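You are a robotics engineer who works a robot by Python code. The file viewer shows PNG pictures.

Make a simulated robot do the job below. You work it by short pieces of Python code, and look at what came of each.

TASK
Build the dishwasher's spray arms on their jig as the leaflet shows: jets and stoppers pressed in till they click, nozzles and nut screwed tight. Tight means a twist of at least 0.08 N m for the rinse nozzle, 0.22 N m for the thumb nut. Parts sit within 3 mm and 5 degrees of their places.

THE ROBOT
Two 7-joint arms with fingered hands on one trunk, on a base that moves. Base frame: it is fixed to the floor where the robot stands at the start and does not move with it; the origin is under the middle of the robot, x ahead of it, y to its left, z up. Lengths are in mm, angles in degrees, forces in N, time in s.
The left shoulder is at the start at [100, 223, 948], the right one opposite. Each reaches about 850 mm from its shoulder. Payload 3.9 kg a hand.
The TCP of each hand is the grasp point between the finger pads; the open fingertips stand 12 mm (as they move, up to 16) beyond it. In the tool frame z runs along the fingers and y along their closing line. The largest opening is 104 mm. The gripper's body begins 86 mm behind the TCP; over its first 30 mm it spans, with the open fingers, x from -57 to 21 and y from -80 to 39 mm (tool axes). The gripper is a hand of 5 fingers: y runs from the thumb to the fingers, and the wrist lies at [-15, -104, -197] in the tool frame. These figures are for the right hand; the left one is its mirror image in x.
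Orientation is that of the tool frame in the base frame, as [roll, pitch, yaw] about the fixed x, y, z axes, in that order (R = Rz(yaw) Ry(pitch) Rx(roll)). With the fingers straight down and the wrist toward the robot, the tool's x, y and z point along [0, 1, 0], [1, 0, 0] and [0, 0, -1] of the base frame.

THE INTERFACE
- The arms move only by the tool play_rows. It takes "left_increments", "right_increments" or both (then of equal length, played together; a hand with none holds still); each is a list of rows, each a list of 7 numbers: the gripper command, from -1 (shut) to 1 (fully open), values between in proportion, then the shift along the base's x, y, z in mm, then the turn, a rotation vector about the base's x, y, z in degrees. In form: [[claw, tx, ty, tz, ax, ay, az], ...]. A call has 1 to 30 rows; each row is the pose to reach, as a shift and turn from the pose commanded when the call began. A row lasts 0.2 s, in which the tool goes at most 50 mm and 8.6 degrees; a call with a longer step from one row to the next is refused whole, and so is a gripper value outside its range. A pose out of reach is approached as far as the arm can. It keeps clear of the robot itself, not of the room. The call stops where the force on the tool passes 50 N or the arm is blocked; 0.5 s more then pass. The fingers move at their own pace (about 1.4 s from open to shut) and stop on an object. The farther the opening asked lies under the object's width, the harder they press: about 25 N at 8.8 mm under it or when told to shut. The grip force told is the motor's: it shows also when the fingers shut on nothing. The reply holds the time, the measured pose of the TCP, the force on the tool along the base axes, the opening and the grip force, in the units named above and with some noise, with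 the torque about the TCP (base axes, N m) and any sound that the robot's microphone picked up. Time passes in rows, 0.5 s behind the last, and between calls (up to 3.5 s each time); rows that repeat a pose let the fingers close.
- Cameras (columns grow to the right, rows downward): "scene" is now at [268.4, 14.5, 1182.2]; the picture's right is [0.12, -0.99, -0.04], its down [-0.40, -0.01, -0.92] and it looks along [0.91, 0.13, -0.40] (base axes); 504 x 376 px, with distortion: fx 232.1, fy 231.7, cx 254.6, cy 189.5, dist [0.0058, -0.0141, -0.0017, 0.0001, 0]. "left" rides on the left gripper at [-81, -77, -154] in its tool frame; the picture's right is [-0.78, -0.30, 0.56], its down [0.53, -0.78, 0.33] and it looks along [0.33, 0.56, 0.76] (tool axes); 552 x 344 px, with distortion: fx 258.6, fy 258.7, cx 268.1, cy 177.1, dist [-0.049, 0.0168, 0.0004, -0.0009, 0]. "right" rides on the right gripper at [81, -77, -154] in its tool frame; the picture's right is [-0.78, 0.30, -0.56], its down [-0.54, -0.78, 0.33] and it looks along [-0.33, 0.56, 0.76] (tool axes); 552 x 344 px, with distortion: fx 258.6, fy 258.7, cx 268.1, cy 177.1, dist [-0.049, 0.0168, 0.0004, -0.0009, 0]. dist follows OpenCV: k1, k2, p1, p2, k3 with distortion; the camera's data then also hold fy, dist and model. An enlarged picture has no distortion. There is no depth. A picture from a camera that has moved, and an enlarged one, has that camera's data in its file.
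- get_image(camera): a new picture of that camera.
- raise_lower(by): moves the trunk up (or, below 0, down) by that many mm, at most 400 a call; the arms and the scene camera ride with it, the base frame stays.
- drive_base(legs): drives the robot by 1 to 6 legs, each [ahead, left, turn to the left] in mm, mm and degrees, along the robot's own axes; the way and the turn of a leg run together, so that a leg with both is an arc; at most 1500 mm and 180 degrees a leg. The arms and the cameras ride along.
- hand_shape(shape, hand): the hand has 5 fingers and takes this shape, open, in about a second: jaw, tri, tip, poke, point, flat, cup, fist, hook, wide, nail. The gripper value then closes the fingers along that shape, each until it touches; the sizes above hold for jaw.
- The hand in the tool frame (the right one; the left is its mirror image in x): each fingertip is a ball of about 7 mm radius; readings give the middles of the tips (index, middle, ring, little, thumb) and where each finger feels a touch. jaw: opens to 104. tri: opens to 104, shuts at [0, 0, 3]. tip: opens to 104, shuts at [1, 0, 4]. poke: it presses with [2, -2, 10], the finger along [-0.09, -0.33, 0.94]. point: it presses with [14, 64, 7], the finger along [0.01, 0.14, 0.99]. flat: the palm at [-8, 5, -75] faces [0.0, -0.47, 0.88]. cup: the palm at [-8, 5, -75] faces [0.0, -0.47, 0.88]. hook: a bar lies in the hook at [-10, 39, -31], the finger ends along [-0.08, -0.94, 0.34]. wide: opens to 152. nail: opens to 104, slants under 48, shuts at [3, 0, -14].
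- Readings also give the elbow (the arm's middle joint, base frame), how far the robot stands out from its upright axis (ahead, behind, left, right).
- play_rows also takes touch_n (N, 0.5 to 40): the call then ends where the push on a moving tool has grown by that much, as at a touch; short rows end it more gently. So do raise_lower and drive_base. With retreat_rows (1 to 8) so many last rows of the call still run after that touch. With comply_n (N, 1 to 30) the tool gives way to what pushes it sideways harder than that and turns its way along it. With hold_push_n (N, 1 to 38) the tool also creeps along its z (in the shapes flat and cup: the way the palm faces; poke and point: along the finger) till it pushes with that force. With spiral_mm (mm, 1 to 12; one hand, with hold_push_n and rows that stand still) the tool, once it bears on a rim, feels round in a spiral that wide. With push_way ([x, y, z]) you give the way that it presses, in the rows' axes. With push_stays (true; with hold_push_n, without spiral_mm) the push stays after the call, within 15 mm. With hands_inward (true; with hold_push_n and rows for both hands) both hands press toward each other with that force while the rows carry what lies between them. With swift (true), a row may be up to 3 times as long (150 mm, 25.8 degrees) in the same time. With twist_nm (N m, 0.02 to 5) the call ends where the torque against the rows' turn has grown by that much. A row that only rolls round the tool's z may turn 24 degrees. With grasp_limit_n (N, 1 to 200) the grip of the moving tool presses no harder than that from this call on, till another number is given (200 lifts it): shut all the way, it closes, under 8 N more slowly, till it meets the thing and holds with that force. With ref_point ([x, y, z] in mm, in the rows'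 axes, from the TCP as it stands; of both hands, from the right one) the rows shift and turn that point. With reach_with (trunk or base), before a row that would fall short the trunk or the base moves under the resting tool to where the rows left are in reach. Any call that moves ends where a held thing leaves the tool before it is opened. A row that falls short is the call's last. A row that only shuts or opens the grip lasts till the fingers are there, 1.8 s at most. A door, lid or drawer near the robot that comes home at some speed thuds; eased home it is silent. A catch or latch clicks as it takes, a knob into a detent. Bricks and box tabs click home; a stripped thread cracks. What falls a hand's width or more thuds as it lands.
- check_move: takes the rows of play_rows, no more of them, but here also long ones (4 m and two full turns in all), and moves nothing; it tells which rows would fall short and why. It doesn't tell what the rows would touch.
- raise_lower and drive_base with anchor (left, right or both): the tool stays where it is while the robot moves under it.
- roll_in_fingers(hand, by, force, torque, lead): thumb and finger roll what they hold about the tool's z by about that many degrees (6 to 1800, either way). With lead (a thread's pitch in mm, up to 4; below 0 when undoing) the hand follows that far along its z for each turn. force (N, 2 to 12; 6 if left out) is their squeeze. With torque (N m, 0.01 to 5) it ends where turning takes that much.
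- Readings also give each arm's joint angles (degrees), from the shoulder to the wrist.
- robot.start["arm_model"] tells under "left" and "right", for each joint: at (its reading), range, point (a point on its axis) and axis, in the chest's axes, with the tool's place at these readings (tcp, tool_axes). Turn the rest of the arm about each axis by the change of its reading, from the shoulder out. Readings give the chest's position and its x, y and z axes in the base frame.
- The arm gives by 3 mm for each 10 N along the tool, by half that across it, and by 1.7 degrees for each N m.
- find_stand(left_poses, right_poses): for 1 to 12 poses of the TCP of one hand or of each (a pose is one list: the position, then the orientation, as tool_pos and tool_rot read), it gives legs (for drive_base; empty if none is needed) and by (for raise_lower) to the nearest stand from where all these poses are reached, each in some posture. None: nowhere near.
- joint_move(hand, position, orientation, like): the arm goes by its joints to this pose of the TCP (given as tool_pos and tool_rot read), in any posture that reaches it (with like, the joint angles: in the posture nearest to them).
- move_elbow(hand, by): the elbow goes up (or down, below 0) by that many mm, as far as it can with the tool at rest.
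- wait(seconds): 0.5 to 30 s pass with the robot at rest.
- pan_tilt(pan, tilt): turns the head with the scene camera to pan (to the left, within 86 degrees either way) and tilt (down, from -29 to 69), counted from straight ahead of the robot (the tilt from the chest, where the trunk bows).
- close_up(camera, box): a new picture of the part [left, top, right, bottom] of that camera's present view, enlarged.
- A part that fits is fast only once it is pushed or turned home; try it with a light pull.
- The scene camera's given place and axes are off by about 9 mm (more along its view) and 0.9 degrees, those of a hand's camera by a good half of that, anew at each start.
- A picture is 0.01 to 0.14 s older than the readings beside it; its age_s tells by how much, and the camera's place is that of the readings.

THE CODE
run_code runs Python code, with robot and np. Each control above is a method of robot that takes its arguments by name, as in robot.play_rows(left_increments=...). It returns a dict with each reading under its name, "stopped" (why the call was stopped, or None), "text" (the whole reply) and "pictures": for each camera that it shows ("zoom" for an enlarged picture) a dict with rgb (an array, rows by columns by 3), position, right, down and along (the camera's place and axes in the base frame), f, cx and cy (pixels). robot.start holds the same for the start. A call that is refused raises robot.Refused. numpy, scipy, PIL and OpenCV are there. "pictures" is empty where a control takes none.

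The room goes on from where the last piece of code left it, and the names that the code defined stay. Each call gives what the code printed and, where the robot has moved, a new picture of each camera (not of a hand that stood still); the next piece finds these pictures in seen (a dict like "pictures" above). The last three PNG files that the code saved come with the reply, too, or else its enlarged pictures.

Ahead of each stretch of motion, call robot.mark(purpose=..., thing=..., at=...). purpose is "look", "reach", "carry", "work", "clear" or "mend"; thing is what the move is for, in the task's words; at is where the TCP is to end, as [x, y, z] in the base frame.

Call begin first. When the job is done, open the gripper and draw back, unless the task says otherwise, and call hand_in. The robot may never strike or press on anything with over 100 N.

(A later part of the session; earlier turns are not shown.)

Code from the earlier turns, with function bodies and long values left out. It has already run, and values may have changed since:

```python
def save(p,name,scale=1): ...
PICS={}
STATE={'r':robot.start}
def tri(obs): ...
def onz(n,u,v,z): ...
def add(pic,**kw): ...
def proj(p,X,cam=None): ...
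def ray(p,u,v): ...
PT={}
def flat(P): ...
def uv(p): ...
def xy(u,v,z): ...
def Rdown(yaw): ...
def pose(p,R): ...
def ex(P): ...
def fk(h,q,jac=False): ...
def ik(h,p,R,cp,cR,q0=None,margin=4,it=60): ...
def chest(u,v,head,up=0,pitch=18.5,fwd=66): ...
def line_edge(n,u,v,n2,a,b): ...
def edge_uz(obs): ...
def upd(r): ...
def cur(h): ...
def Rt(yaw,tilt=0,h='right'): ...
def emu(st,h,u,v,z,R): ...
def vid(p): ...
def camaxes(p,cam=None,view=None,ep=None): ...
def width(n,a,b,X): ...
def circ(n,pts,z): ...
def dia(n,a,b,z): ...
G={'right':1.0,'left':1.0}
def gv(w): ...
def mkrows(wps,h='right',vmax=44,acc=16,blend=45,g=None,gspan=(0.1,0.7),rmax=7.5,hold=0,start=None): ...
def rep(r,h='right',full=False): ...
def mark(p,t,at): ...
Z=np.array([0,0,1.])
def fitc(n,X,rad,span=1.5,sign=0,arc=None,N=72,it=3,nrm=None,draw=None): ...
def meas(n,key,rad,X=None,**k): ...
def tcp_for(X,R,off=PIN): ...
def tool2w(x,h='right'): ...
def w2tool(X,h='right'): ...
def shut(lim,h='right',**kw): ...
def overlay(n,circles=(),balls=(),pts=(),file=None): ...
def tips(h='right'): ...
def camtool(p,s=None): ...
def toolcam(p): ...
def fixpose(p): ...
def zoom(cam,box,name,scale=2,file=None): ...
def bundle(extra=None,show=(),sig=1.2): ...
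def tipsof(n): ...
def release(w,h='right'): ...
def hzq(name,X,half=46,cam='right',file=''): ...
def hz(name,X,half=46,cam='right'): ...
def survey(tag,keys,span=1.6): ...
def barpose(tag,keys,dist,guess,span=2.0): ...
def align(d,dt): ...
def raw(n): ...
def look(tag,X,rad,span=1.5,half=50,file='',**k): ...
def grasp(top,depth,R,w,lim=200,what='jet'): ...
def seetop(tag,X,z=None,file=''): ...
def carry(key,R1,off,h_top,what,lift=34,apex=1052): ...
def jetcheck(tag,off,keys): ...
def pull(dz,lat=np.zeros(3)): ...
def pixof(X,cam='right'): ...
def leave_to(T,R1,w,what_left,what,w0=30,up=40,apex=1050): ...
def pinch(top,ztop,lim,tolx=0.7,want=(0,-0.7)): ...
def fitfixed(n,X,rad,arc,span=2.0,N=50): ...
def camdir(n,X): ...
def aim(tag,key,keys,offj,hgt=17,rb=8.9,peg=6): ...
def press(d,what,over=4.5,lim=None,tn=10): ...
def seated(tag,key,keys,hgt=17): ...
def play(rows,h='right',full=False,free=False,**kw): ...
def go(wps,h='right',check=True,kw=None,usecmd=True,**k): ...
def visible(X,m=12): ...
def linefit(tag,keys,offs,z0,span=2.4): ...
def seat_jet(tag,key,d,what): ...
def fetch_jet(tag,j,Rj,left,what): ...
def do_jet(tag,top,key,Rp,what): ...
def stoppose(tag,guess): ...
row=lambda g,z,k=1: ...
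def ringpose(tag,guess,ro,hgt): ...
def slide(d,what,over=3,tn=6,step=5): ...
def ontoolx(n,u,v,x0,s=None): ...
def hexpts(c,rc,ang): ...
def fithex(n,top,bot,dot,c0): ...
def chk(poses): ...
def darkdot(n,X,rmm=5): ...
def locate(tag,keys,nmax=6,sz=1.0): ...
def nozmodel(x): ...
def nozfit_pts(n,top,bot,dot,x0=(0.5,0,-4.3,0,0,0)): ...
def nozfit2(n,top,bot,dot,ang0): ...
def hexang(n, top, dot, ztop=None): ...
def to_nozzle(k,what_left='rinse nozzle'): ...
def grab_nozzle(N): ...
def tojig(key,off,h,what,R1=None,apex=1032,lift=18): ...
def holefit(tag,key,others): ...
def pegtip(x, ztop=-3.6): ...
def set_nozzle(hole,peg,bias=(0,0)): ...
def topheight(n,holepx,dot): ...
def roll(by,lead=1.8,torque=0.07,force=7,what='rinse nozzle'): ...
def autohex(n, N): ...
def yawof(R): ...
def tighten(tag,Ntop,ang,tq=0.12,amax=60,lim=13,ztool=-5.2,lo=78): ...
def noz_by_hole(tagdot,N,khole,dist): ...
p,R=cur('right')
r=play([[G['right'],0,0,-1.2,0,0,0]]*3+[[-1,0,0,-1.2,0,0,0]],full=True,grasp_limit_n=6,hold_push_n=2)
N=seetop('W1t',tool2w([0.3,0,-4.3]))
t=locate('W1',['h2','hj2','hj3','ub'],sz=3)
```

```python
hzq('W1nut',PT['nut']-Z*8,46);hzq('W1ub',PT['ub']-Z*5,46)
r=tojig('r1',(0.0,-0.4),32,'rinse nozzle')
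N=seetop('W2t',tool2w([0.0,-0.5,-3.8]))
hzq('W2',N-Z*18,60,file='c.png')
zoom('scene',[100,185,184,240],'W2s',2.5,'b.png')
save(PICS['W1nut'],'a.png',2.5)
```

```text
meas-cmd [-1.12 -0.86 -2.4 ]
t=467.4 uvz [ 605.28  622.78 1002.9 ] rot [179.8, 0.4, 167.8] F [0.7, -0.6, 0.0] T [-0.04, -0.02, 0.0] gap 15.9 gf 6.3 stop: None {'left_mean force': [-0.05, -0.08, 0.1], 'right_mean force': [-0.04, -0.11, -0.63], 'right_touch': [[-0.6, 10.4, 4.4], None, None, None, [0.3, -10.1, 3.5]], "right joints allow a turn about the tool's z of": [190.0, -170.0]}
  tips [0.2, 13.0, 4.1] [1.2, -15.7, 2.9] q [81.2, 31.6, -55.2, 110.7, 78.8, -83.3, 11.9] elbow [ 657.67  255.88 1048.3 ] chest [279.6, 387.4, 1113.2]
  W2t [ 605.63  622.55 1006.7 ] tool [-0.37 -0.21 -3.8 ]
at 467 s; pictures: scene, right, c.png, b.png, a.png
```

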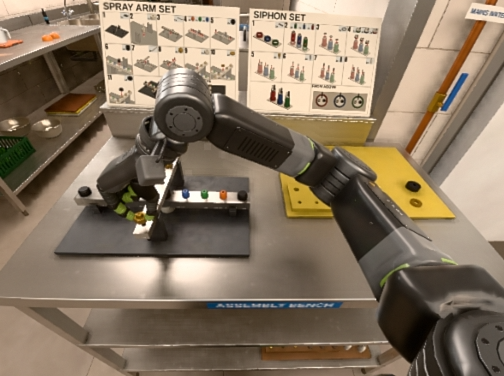

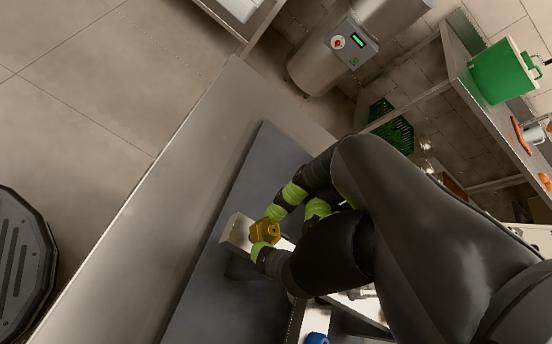

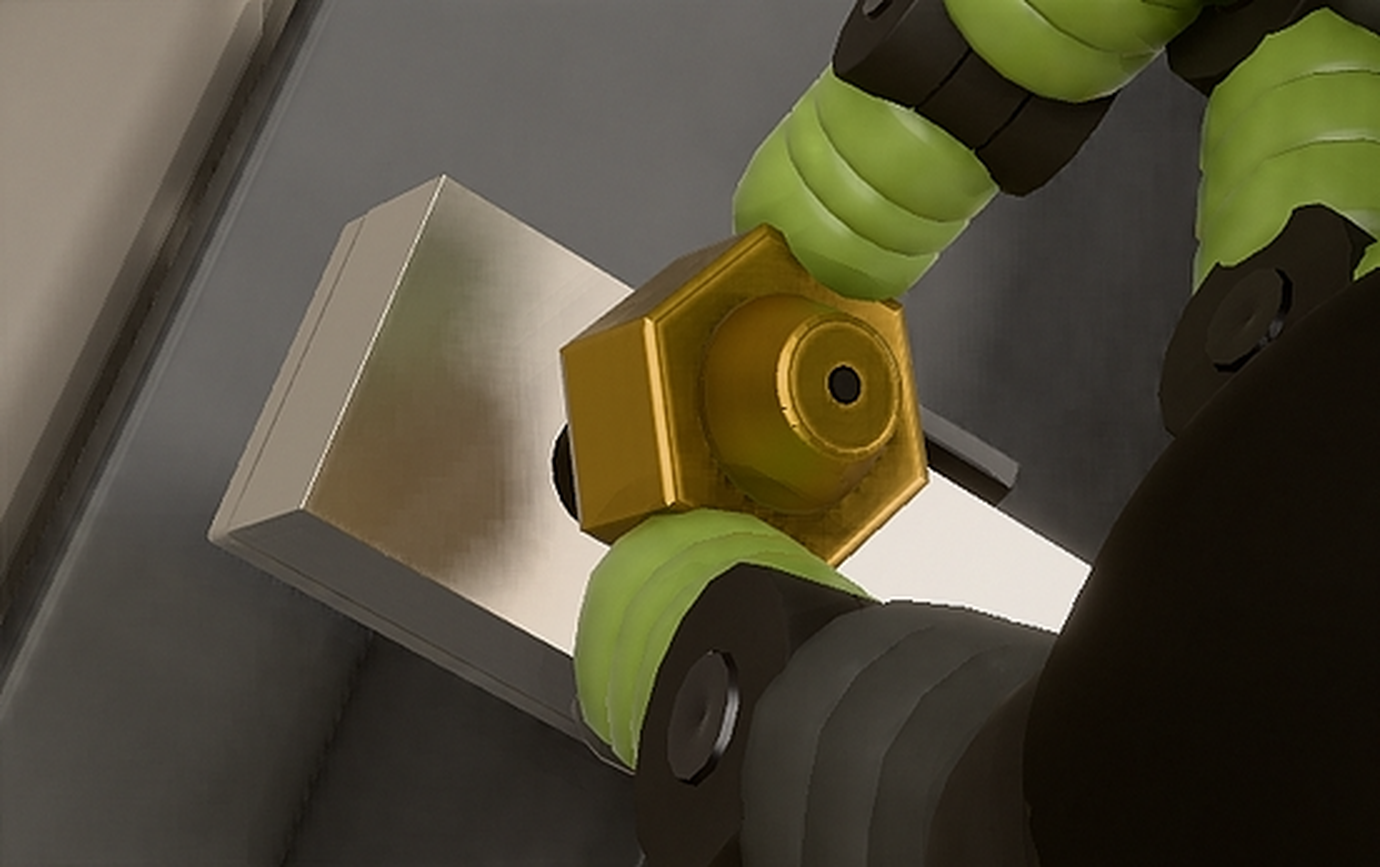

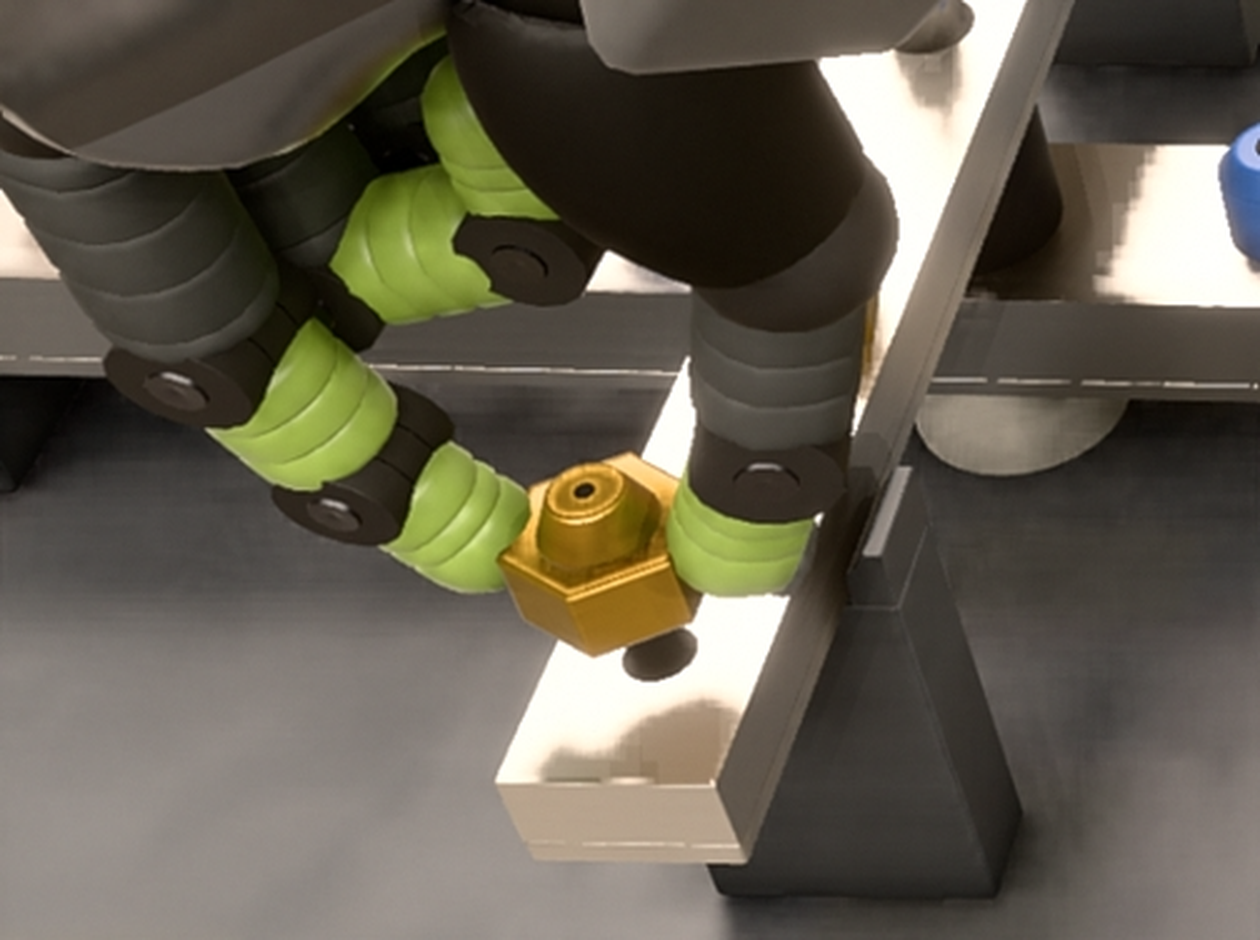

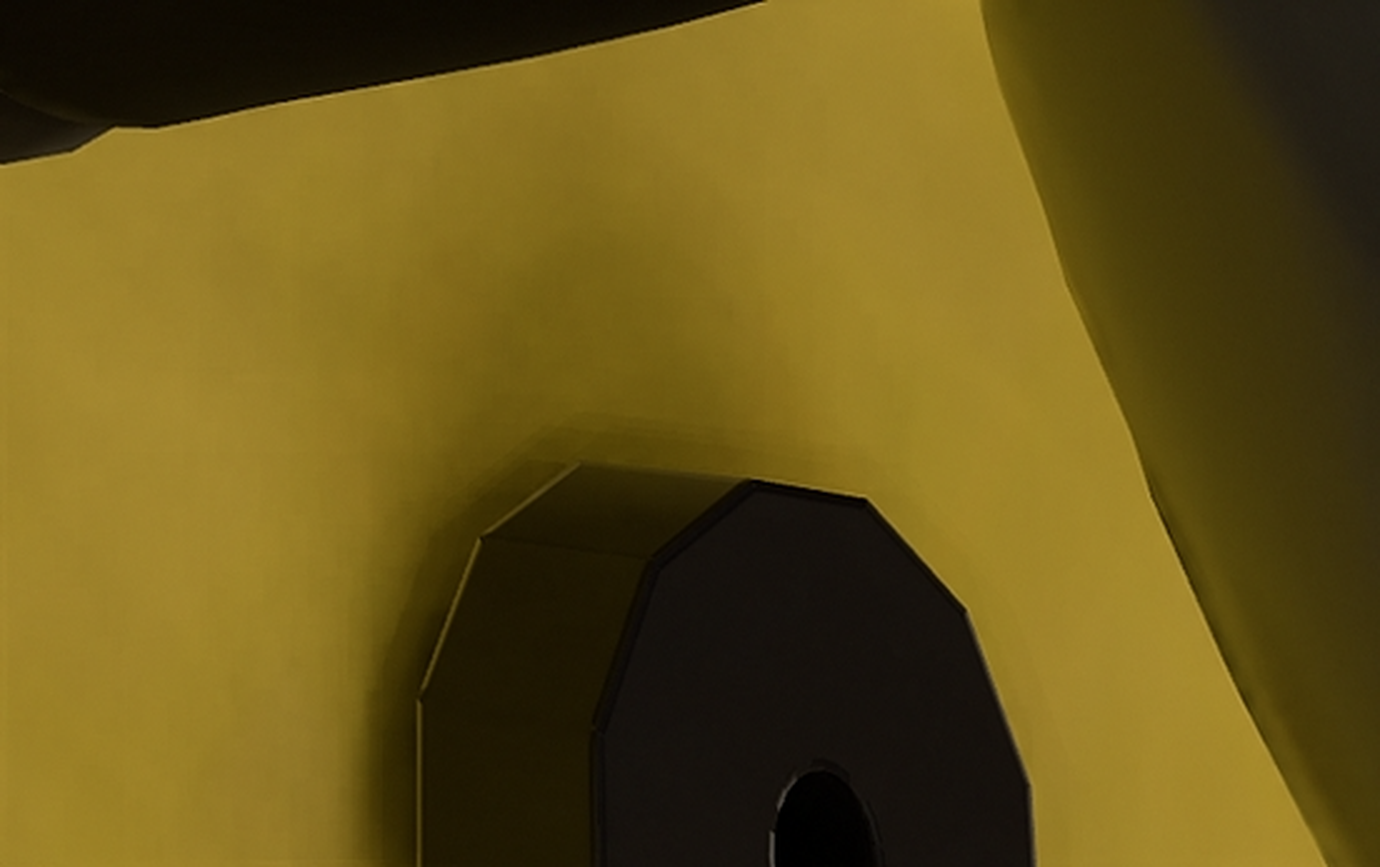

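```python
n='V5tr1';A,Bc=onz(n,188.3*2.5+0.75,16.8*2.5+0.75,973.96),onz(n,76.3*2.5+0.75,185.3*2.5+0.75,973.96);Xh=fitc(n,xy(607,622,973.96),4.4,span=2.5)[0]
print('width',np.linalg.norm(A-Bc),'end-hole',uv(Xh-(A+Bc)/2))
Wd=np.linalg.norm(A-Bc);eh=Xh-(A+Bc)/2
for z in (972,973.3,974.5):
    A,Bc=onz('W2',443,175,z),onz('W2',302,507,z);print(z,round(np.linalg.norm(A-Bc),2),uv((A+Bc)/2+eh))
hzq('W3',xy(607,624,973),46);raw('W3');a=camdir('W3',PT['r1'])
Y,e=fitfixed('W3',xy(608,624,973.3),4.4,(a-25,a+45),span=2.0);print(uv(Y),e);overlay('W3',circles=[(Y,4.4,'lime')],file='a.png')
x=nozfit_pts('W2',[(768,224),(902,304),(928,480),(669,504),(644,316)],[(560,351),(580,530)],(843,384));print(pegtip(x),uv(tool2w(pegtip(x))))
for n,hp,dot in [('W2s',(660,655),(584,490)),('V2s',(566,694),(498,515)),('U2s',(429,599),(376,431))]:
    A=onz(n,*hp,973.6);print(n,[uv(onz(n,*dot,973.6+h)-A).round(1) for h in (32,33.4,35,36.5)])
```

```text
width 25.858908512384698 end-hole [19.79 -0.2   0.  ]
972 26.02 [608.29 624.12 972.  ]
973.3 25.84 [607.82 623.6  973.3 ]
974.5 25.67 [607.38 623.12 974.5 ]
[608.06 623.38 973.3 ] 0.024941168287793136
[-0.68  0.16 -3.04  0.24 -0.27 -0.41] 2.9
[-0.5  -0.23 20.4 ] [605.92 622.62 982.5 ]
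W2s [array([-1.1,  0. , 32. ]), array([-2.4, -0.7, 33.4]), array([-3.8, -1.6, 35. ]), array([-5.1, -2.5, 36.5])]
V2s [array([ 1.3,  1.5, 32. ]), array([-0.3,  0.7, 33.4]), array([-2. , -0.3, 35. ]), array([-3.6, -1.1, 36.5])]
U2s [array([ 0.8,  2.2, 32. ]), array([-1.3,  1.4, 33.4]), array([-3.6,  0.5, 35. ]), array([-5.8, -0.4, 36.5])]
at 467 s; pictures: a.png
```

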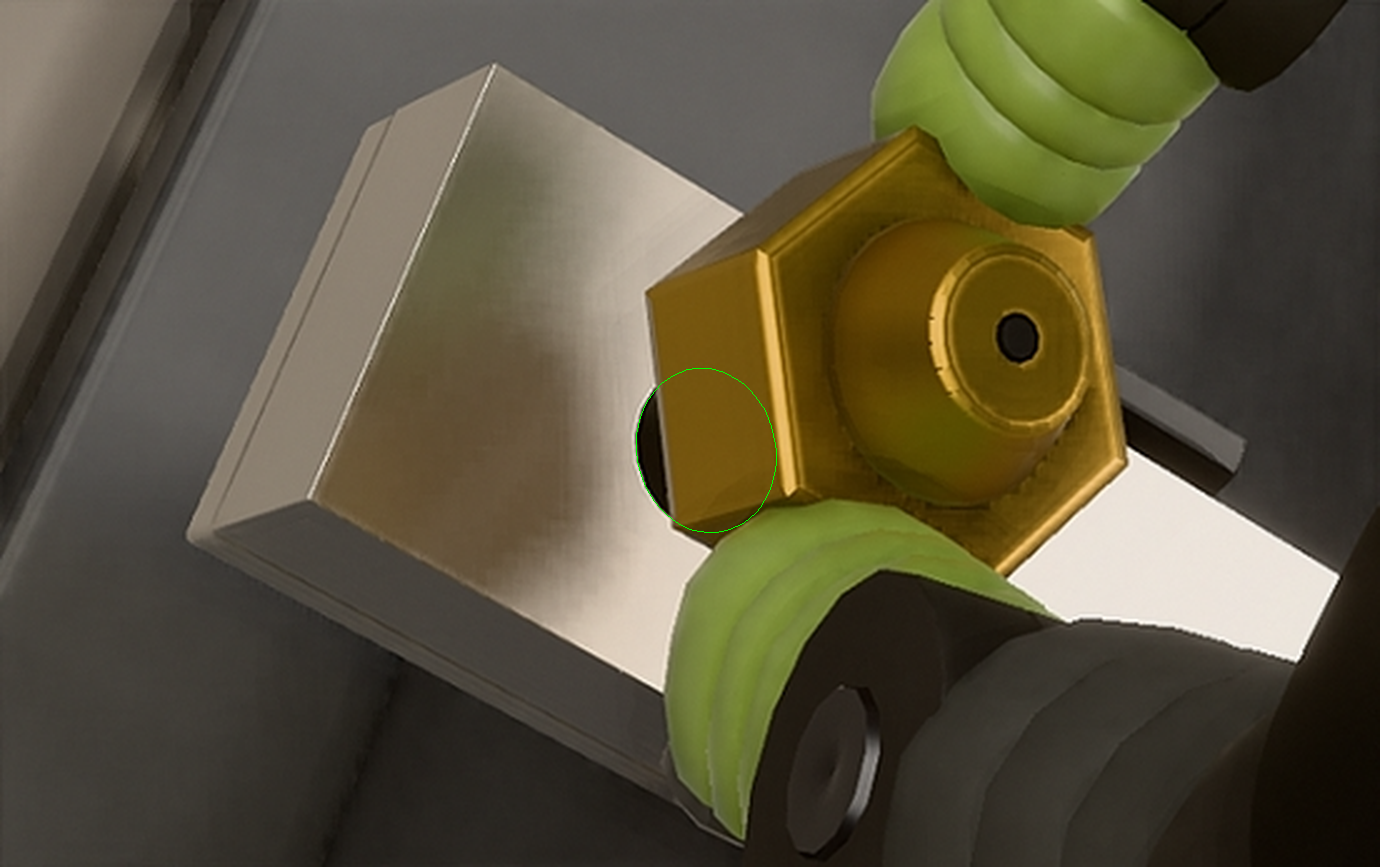

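```python
hole=xy(607.95,623.5,973.3)
r=set_nozzle(hole,pegtip(x),(0.05,-0.3))
N=seetop('W4t',tool2w([-0.4,-0.2,-3.8]))
hzq('W4',N-Z*14,50,file='a.png')
zoom('scene',[100,185,184,240],'W4s',2.5,'b.png')
```

```text
[2.08 0.58 0.  ] 12.800000000000068
  meas-cmd [0. 0. 0.]
t=469.7 uvz [607.98 623.55 989.8 ] rot [179.8, 0.4, 167.8] F [-0.6, 0.3, 1.4] T [-0.04, -0.02, 0.0] gap 16.3 gf 5.9 stop: stopped in row 9 (right hand): the force on the tool changed by as much as was asked; the commanded pose now lies on the row's line, as far along as the tool got {'right_touch': [[-0.6, 9.9, 4.8], None, None, None, [-0.2, -10.1, 3.8]], "right joints allow a turn about the tool's z of": [190.0, -170.0], 'stopped in row 9 (right hand)': "the force on the tool changed by as much as was asked; the commanded pose now lies on the row's line, as far along as the tool got"}
  tips [0.5, 15.2, 4.4] [1.2, -15.7, 2.9] q [79.7, 32.0, -55.7, 110.7, 77.7, -82.1, 11.2] elbow [ 655.73  249.97 1047.9 ] chest [279.4, 387.4, 1113.1]
  went 13.1 of 12.8
  W4t [608.42 623.56 993.6 ] tool [-0.46  0.03 -3.8 ]
at 470 s; pictures: scene, right, a.png, b.png
```

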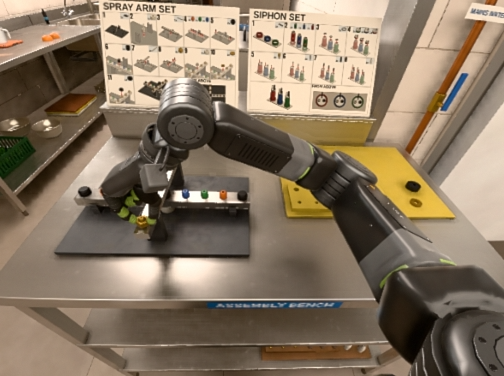

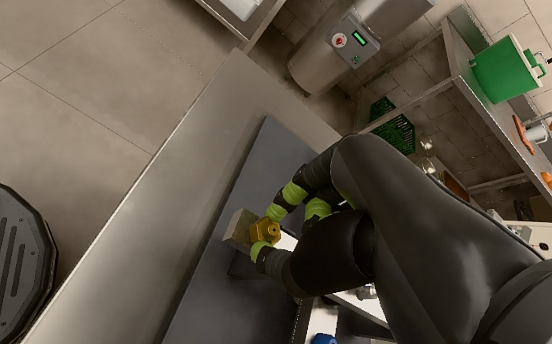

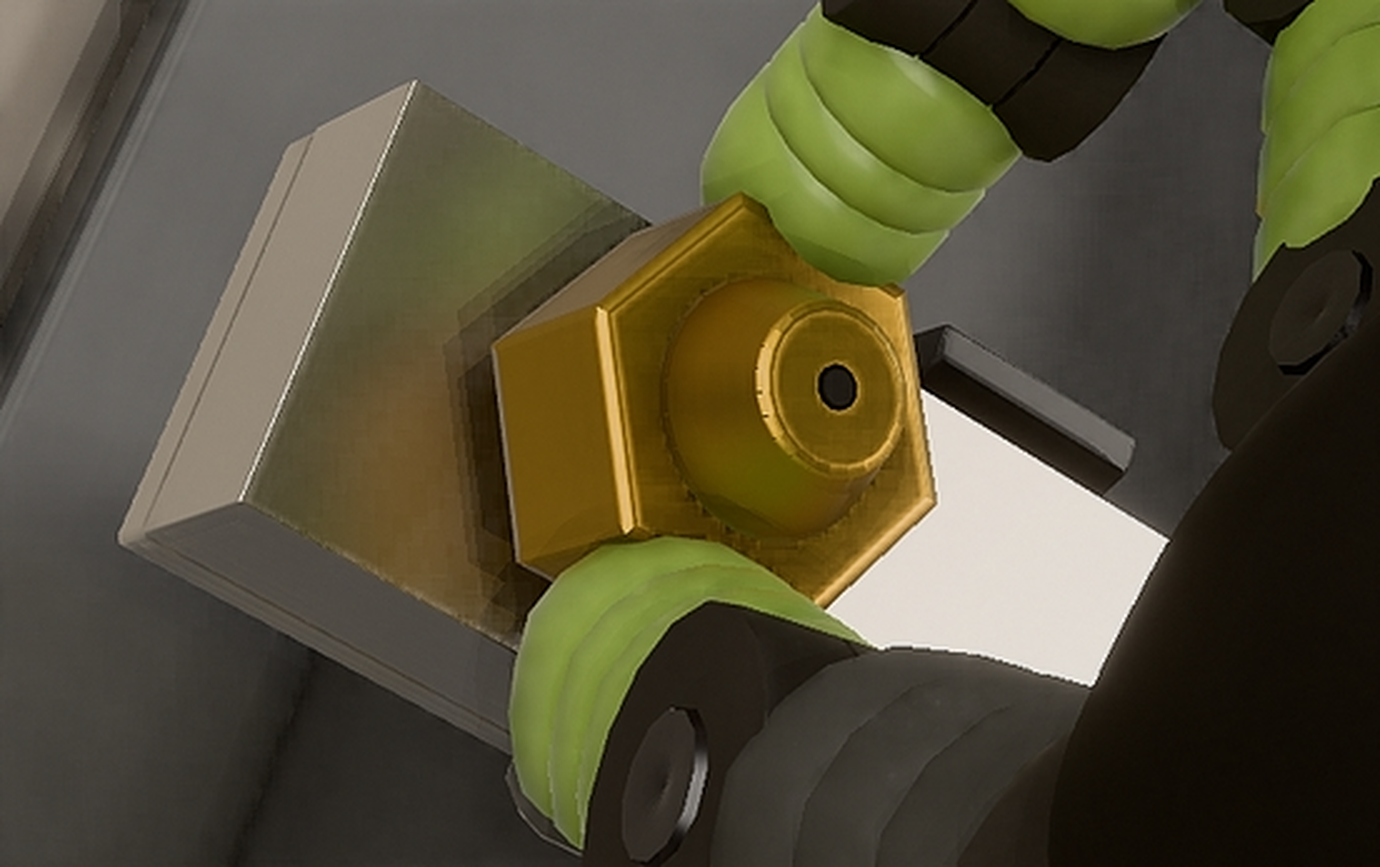

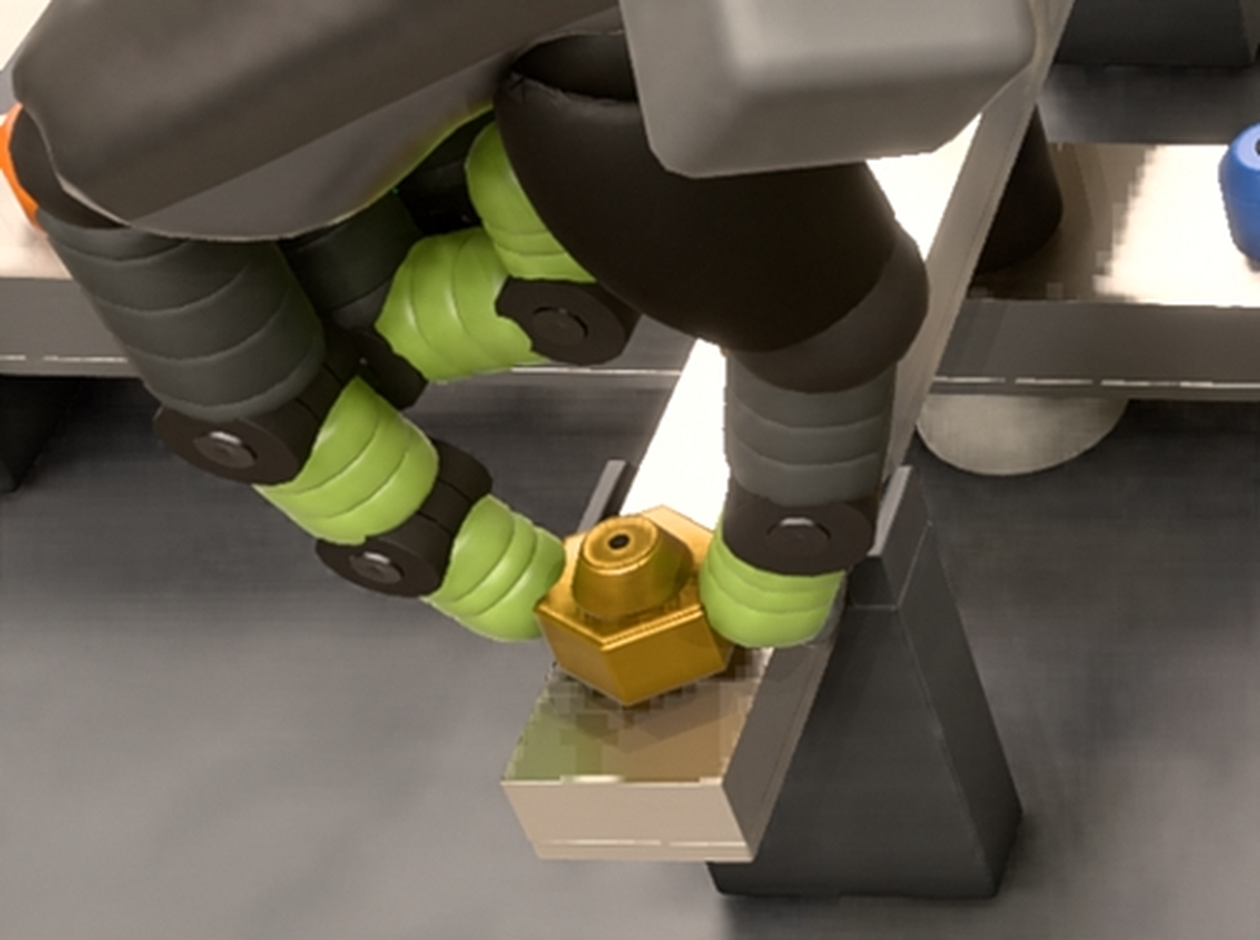

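```python
h=topheight('W4s',(666,653),(620,541));print(h)
if h[0]<22.3:
    r=roll(820,lead=1.8)
    N=seetop('W5t',N-Z*3.6,z=990.5)
    hzq('W5',N-Z*14,50,file='a.png');ang=autohex('W5',N);print(ang)
    zoom('scene',[100,185,184,240],'W5s',2.5,'b.png')
```

```text
(np.float64(21.2), array([-0.9, -0.1]))
t=507.7 uvz [607.82 622.39 985.6 ] rot [179.9, 0.4, 167.7] F [-0.2, 0.0, 0.4] T [0.0, 0.0, -0.04] gap 24.7 gf 0.0 stop: None {'fingers rolled': 818.0, 'strokes': 19}
  tips [5.1, 17.5, 4.3] [-6.2, -19.4, 3.0] q [79.2, 32.2, -55.9, 111.1, 77.3, -81.8, 11.2] elbow [ 658.18  248.53 1043.3 ] chest [279.7, 387.4, 1113.2]
  W5t [607.53 622.25 990.5 ] tool [ 0.25 -0.13 -4.9 ]
23.0
at 508 s; pictures: scene, right, a.png, b.png
```

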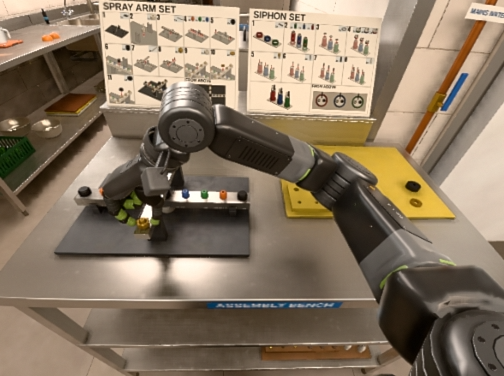

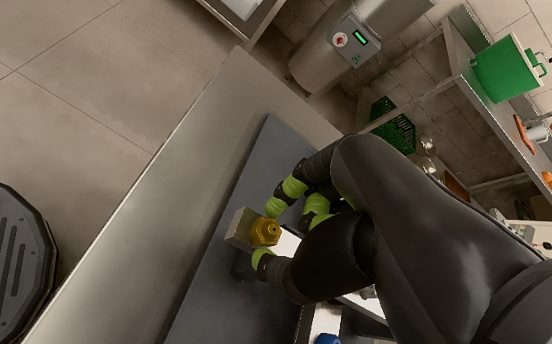

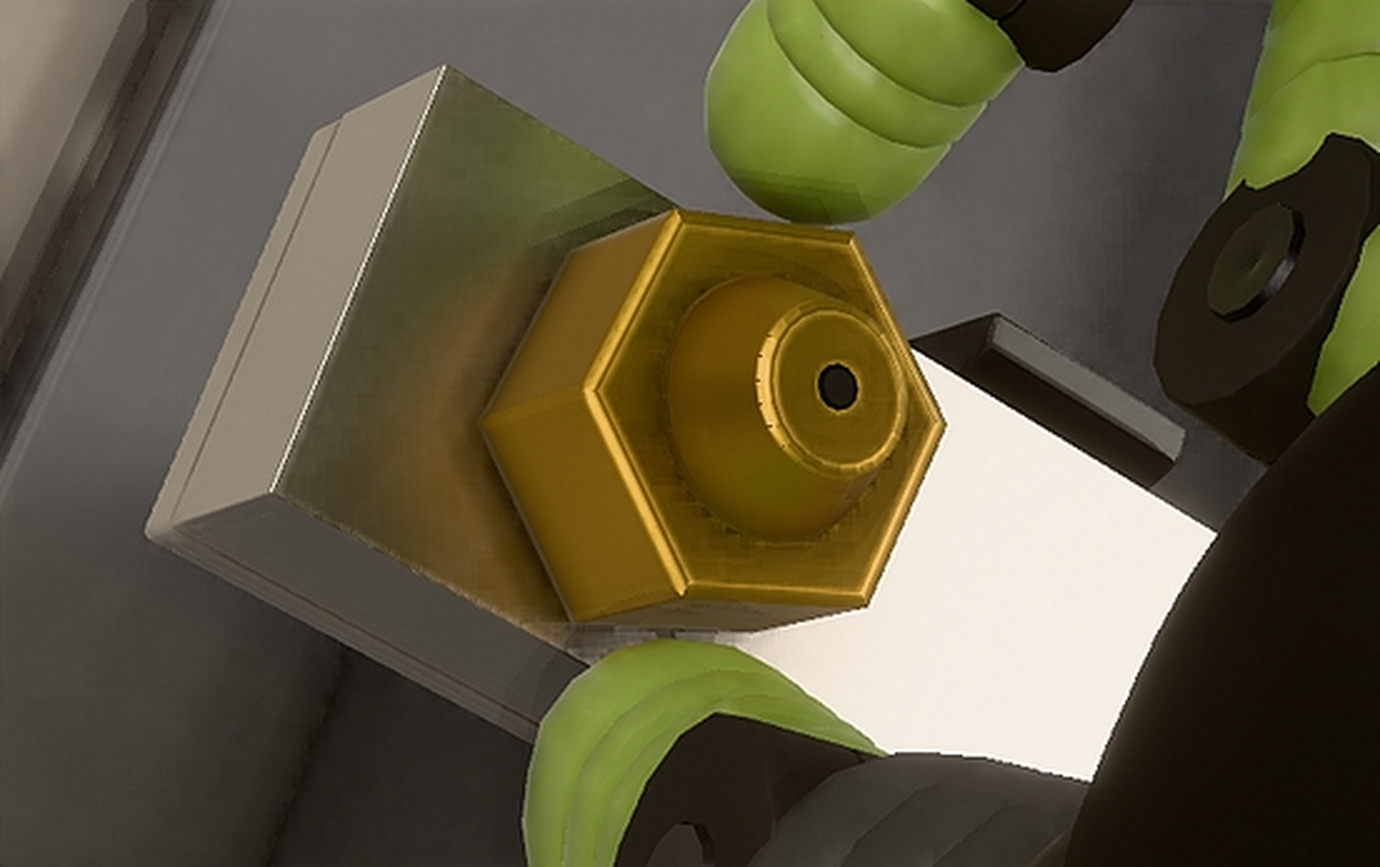

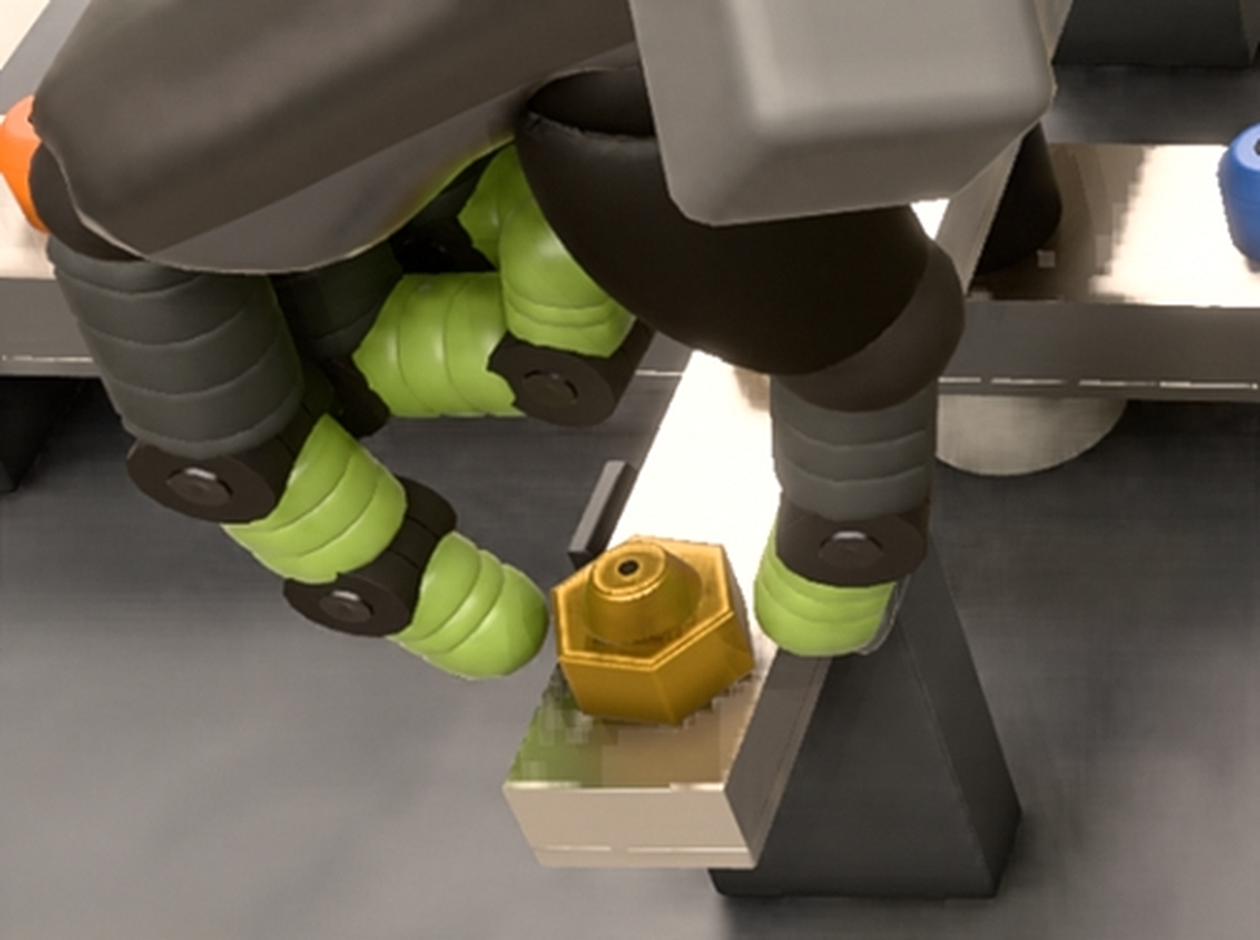

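```python
print(topheight('W5s',(668,658),(628,568)))
r,N=tighten('W7',N,23.0,ztool=-4.7)
```

```text
(np.float64(17.1), array([2.4, 0.2]))
  yaw 89.4 -> 113.0 shift [-0.76 -0.16  0.  ]
  meas-cmd [ 0.    1.33 -0.4 ]
t=510.4 uvz [607.06 623.56 985.2 ] rot [-180.0, 0.3, -168.8] F [-1.2, 1.8, -0.2] T [0.03, 0.02, -0.01] gap 15.9 gf 12.8 stop: None {'left_mean force': [-0.12, 0.01, 0.05], 'right_mean force': [-0.33, 1.74, 0.17], 'right_touch': [[0.6, 9.2, 3.7], None, None, None, [0.1, -10.7, 1.9]], "right joints allow a turn about the tool's z of": [210.0, -150.0]}
  meas-cmd [0. 0. 0.]
t=514.4 uvz [607.05 623.15 985.3 ] rot [179.9, 0.4, 168.3] F [1.0, 0.5, 0.5] T [0.05, -0.01, 0.15] gap 14.0 gf 13.3 stop: stopped in row 10 (right hand): the torque grew by the amount asked; the commanded pose is now the measured one {'right_touch': [[-0.3, 10.2, 4.0], None, None, None, [0.9, -11.5, 1.8]], "right joints allow a turn about the tool's z of": [190.0, -170.0], 'stopped in row 10 (right hand)': 'the torque grew by the amount asked; the commanded pose is now the measured one'}
  tips [2.2, 14.2, 3.2] [-0.2, -16.2, 2.2] q [78.9, 32.1, -55.5, 111.1, 77.4, -81.9, 10.6] elbow [ 658.14  253.12 1040.3 ] chest [279.0, 388.8, 1114.8]
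  W7t [607.28 622.6  990.5 ] tool [-0.27 -0.54 -5.2 ]
  hex 9.5 hand yaw 90.0
at 514 s; pictures: scene, right, a.png
```

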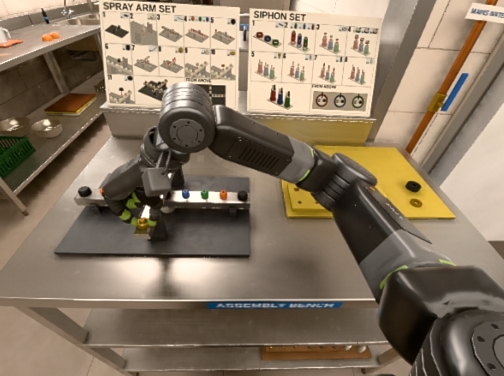

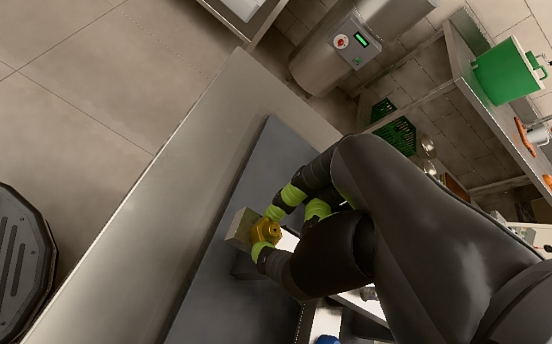

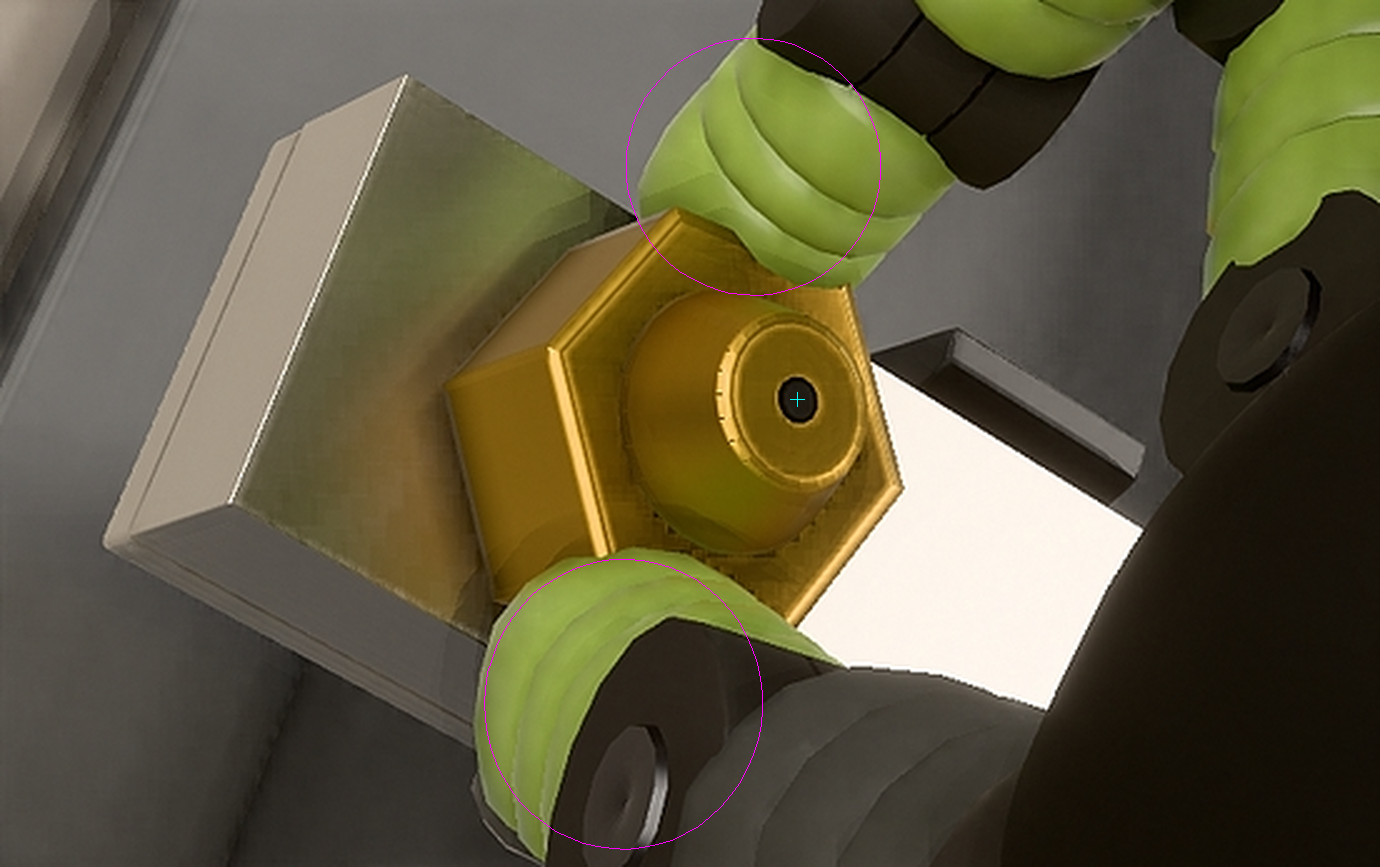

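```python
hzq('X1',tool2w([-8,5,-30]),70,file='a.png')
zoom('scene',[100,185,184,240],'X1s',2.5,'b.png')
hzq('X1l',tool2w([-8,5,-20]),70,cam='left',file='c.png')
```

```text
at 514 s; pictures: a.png, b.png, c.png
```

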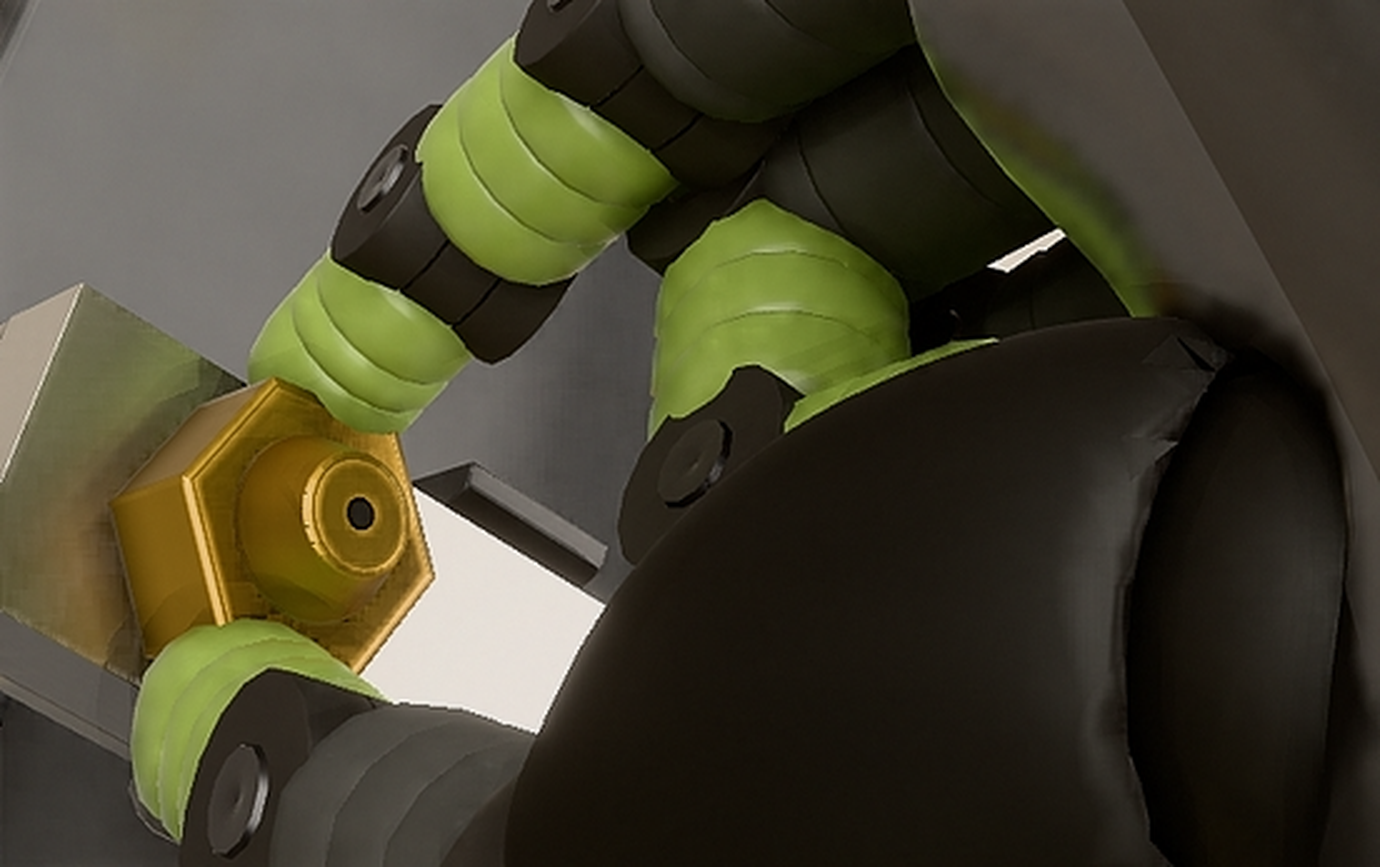

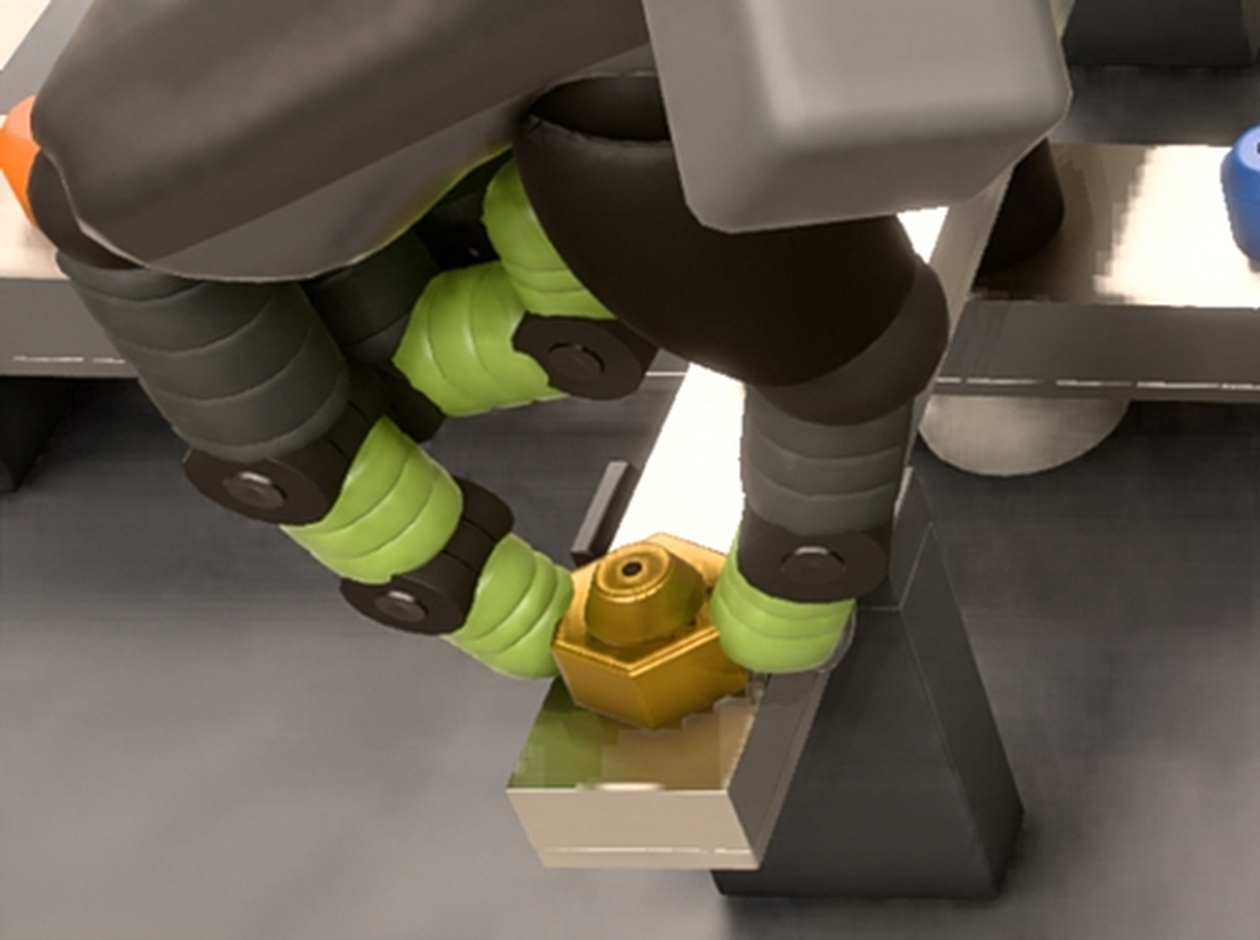

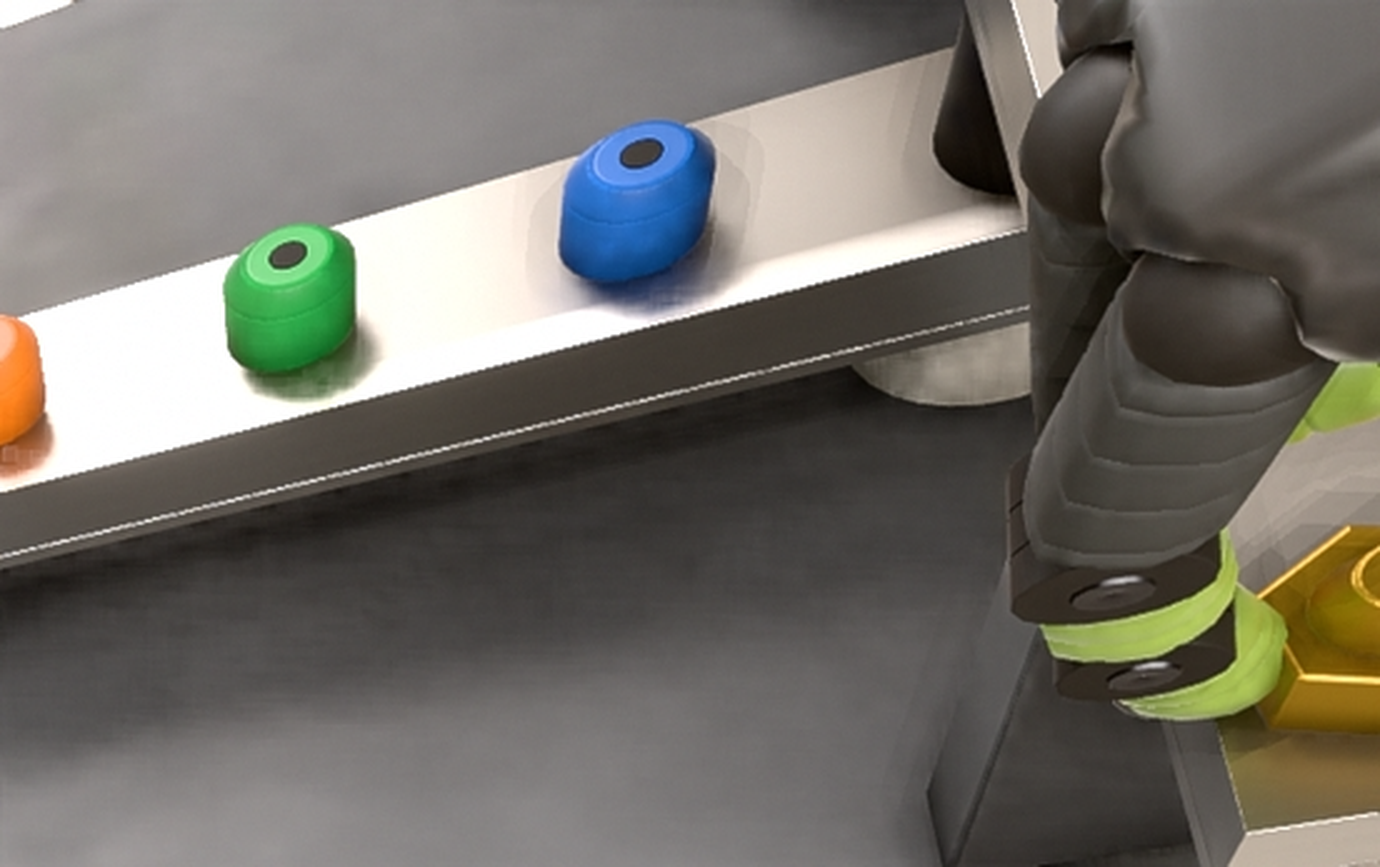

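```python
def corr_tri(n1,q1,n2,q2,ref):
    # ref: (world point, its pixel in n2) to take out the head camera's offset
    dq=proj(n2,ref[0])-np.array(ref[1]);X,e=tri([(n1,*q1),(n2,*(np.array(q2)+dq))]);return w2tool(X),e
print('middle DIP screw',corr_tri('X1',(696,463),'X1s',(577,360),(N,(631,569))))
print('index DIP screw',corr_tri('X1',(383,178),'X1s',(401,604),(N,(631,569))))
print('thumb IP screw',corr_tri('X1',(238,800),'X1s',(812,562),(N,(631,569))))
print(STATE['r']['right_fingertips'])
p,R=cur('right')
for yaw in (90,80):
    print(yaw,chk([(p+Z*60,R),(xy(720,400,1030),Rt(85)),(PT['ub']+Z*60,Rt(yaw)),(PT['ub']+Z*2,Rt(yaw))])[:60])
for k in ('wa','nut'):
  for yaw in (-20,0,20,45):
    print(k,yaw,chk([(p+Z*60,R),(xy(720,400,1030),Rt(50)),(PT[k]+Z*60,Rt(yaw)),(PT[k]+Z*0,Rt(yaw))])[:60].split('\n')[0])
```

```text
middle DIP screw (array([ -1.65,  -3.35, -40.65]), [0.1, 0.1])
index DIP screw (array([ 8.8 , 21.99, -9.2 ]), [0.0, 0.0])
thumb IP screw (array([  8.24, -27.02, -17.01]), [0.0, 0.0])
[[2.2, 14.2, 3.2], [-7.3, -3.6, -58.4], [-25.3, -4.1, -66.1], [-36.7, -6.1, -70.1], [-0.2, -16.2, 2.2]]
90 every row is in reach
right fingertips at the last pose, as 
80 every row is in reach
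right fingertips at the last pose, as 
wa -20 every row is in reach
wa 0 every row is in reach
wa 20 every row is in reach
wa 45 every row is in reach
nut -20 every row is in reach
nut 0 every row is in reach
nut 20 every row is in reach
nut 45 every row is in reach
at 514 s; pictures: scene
```

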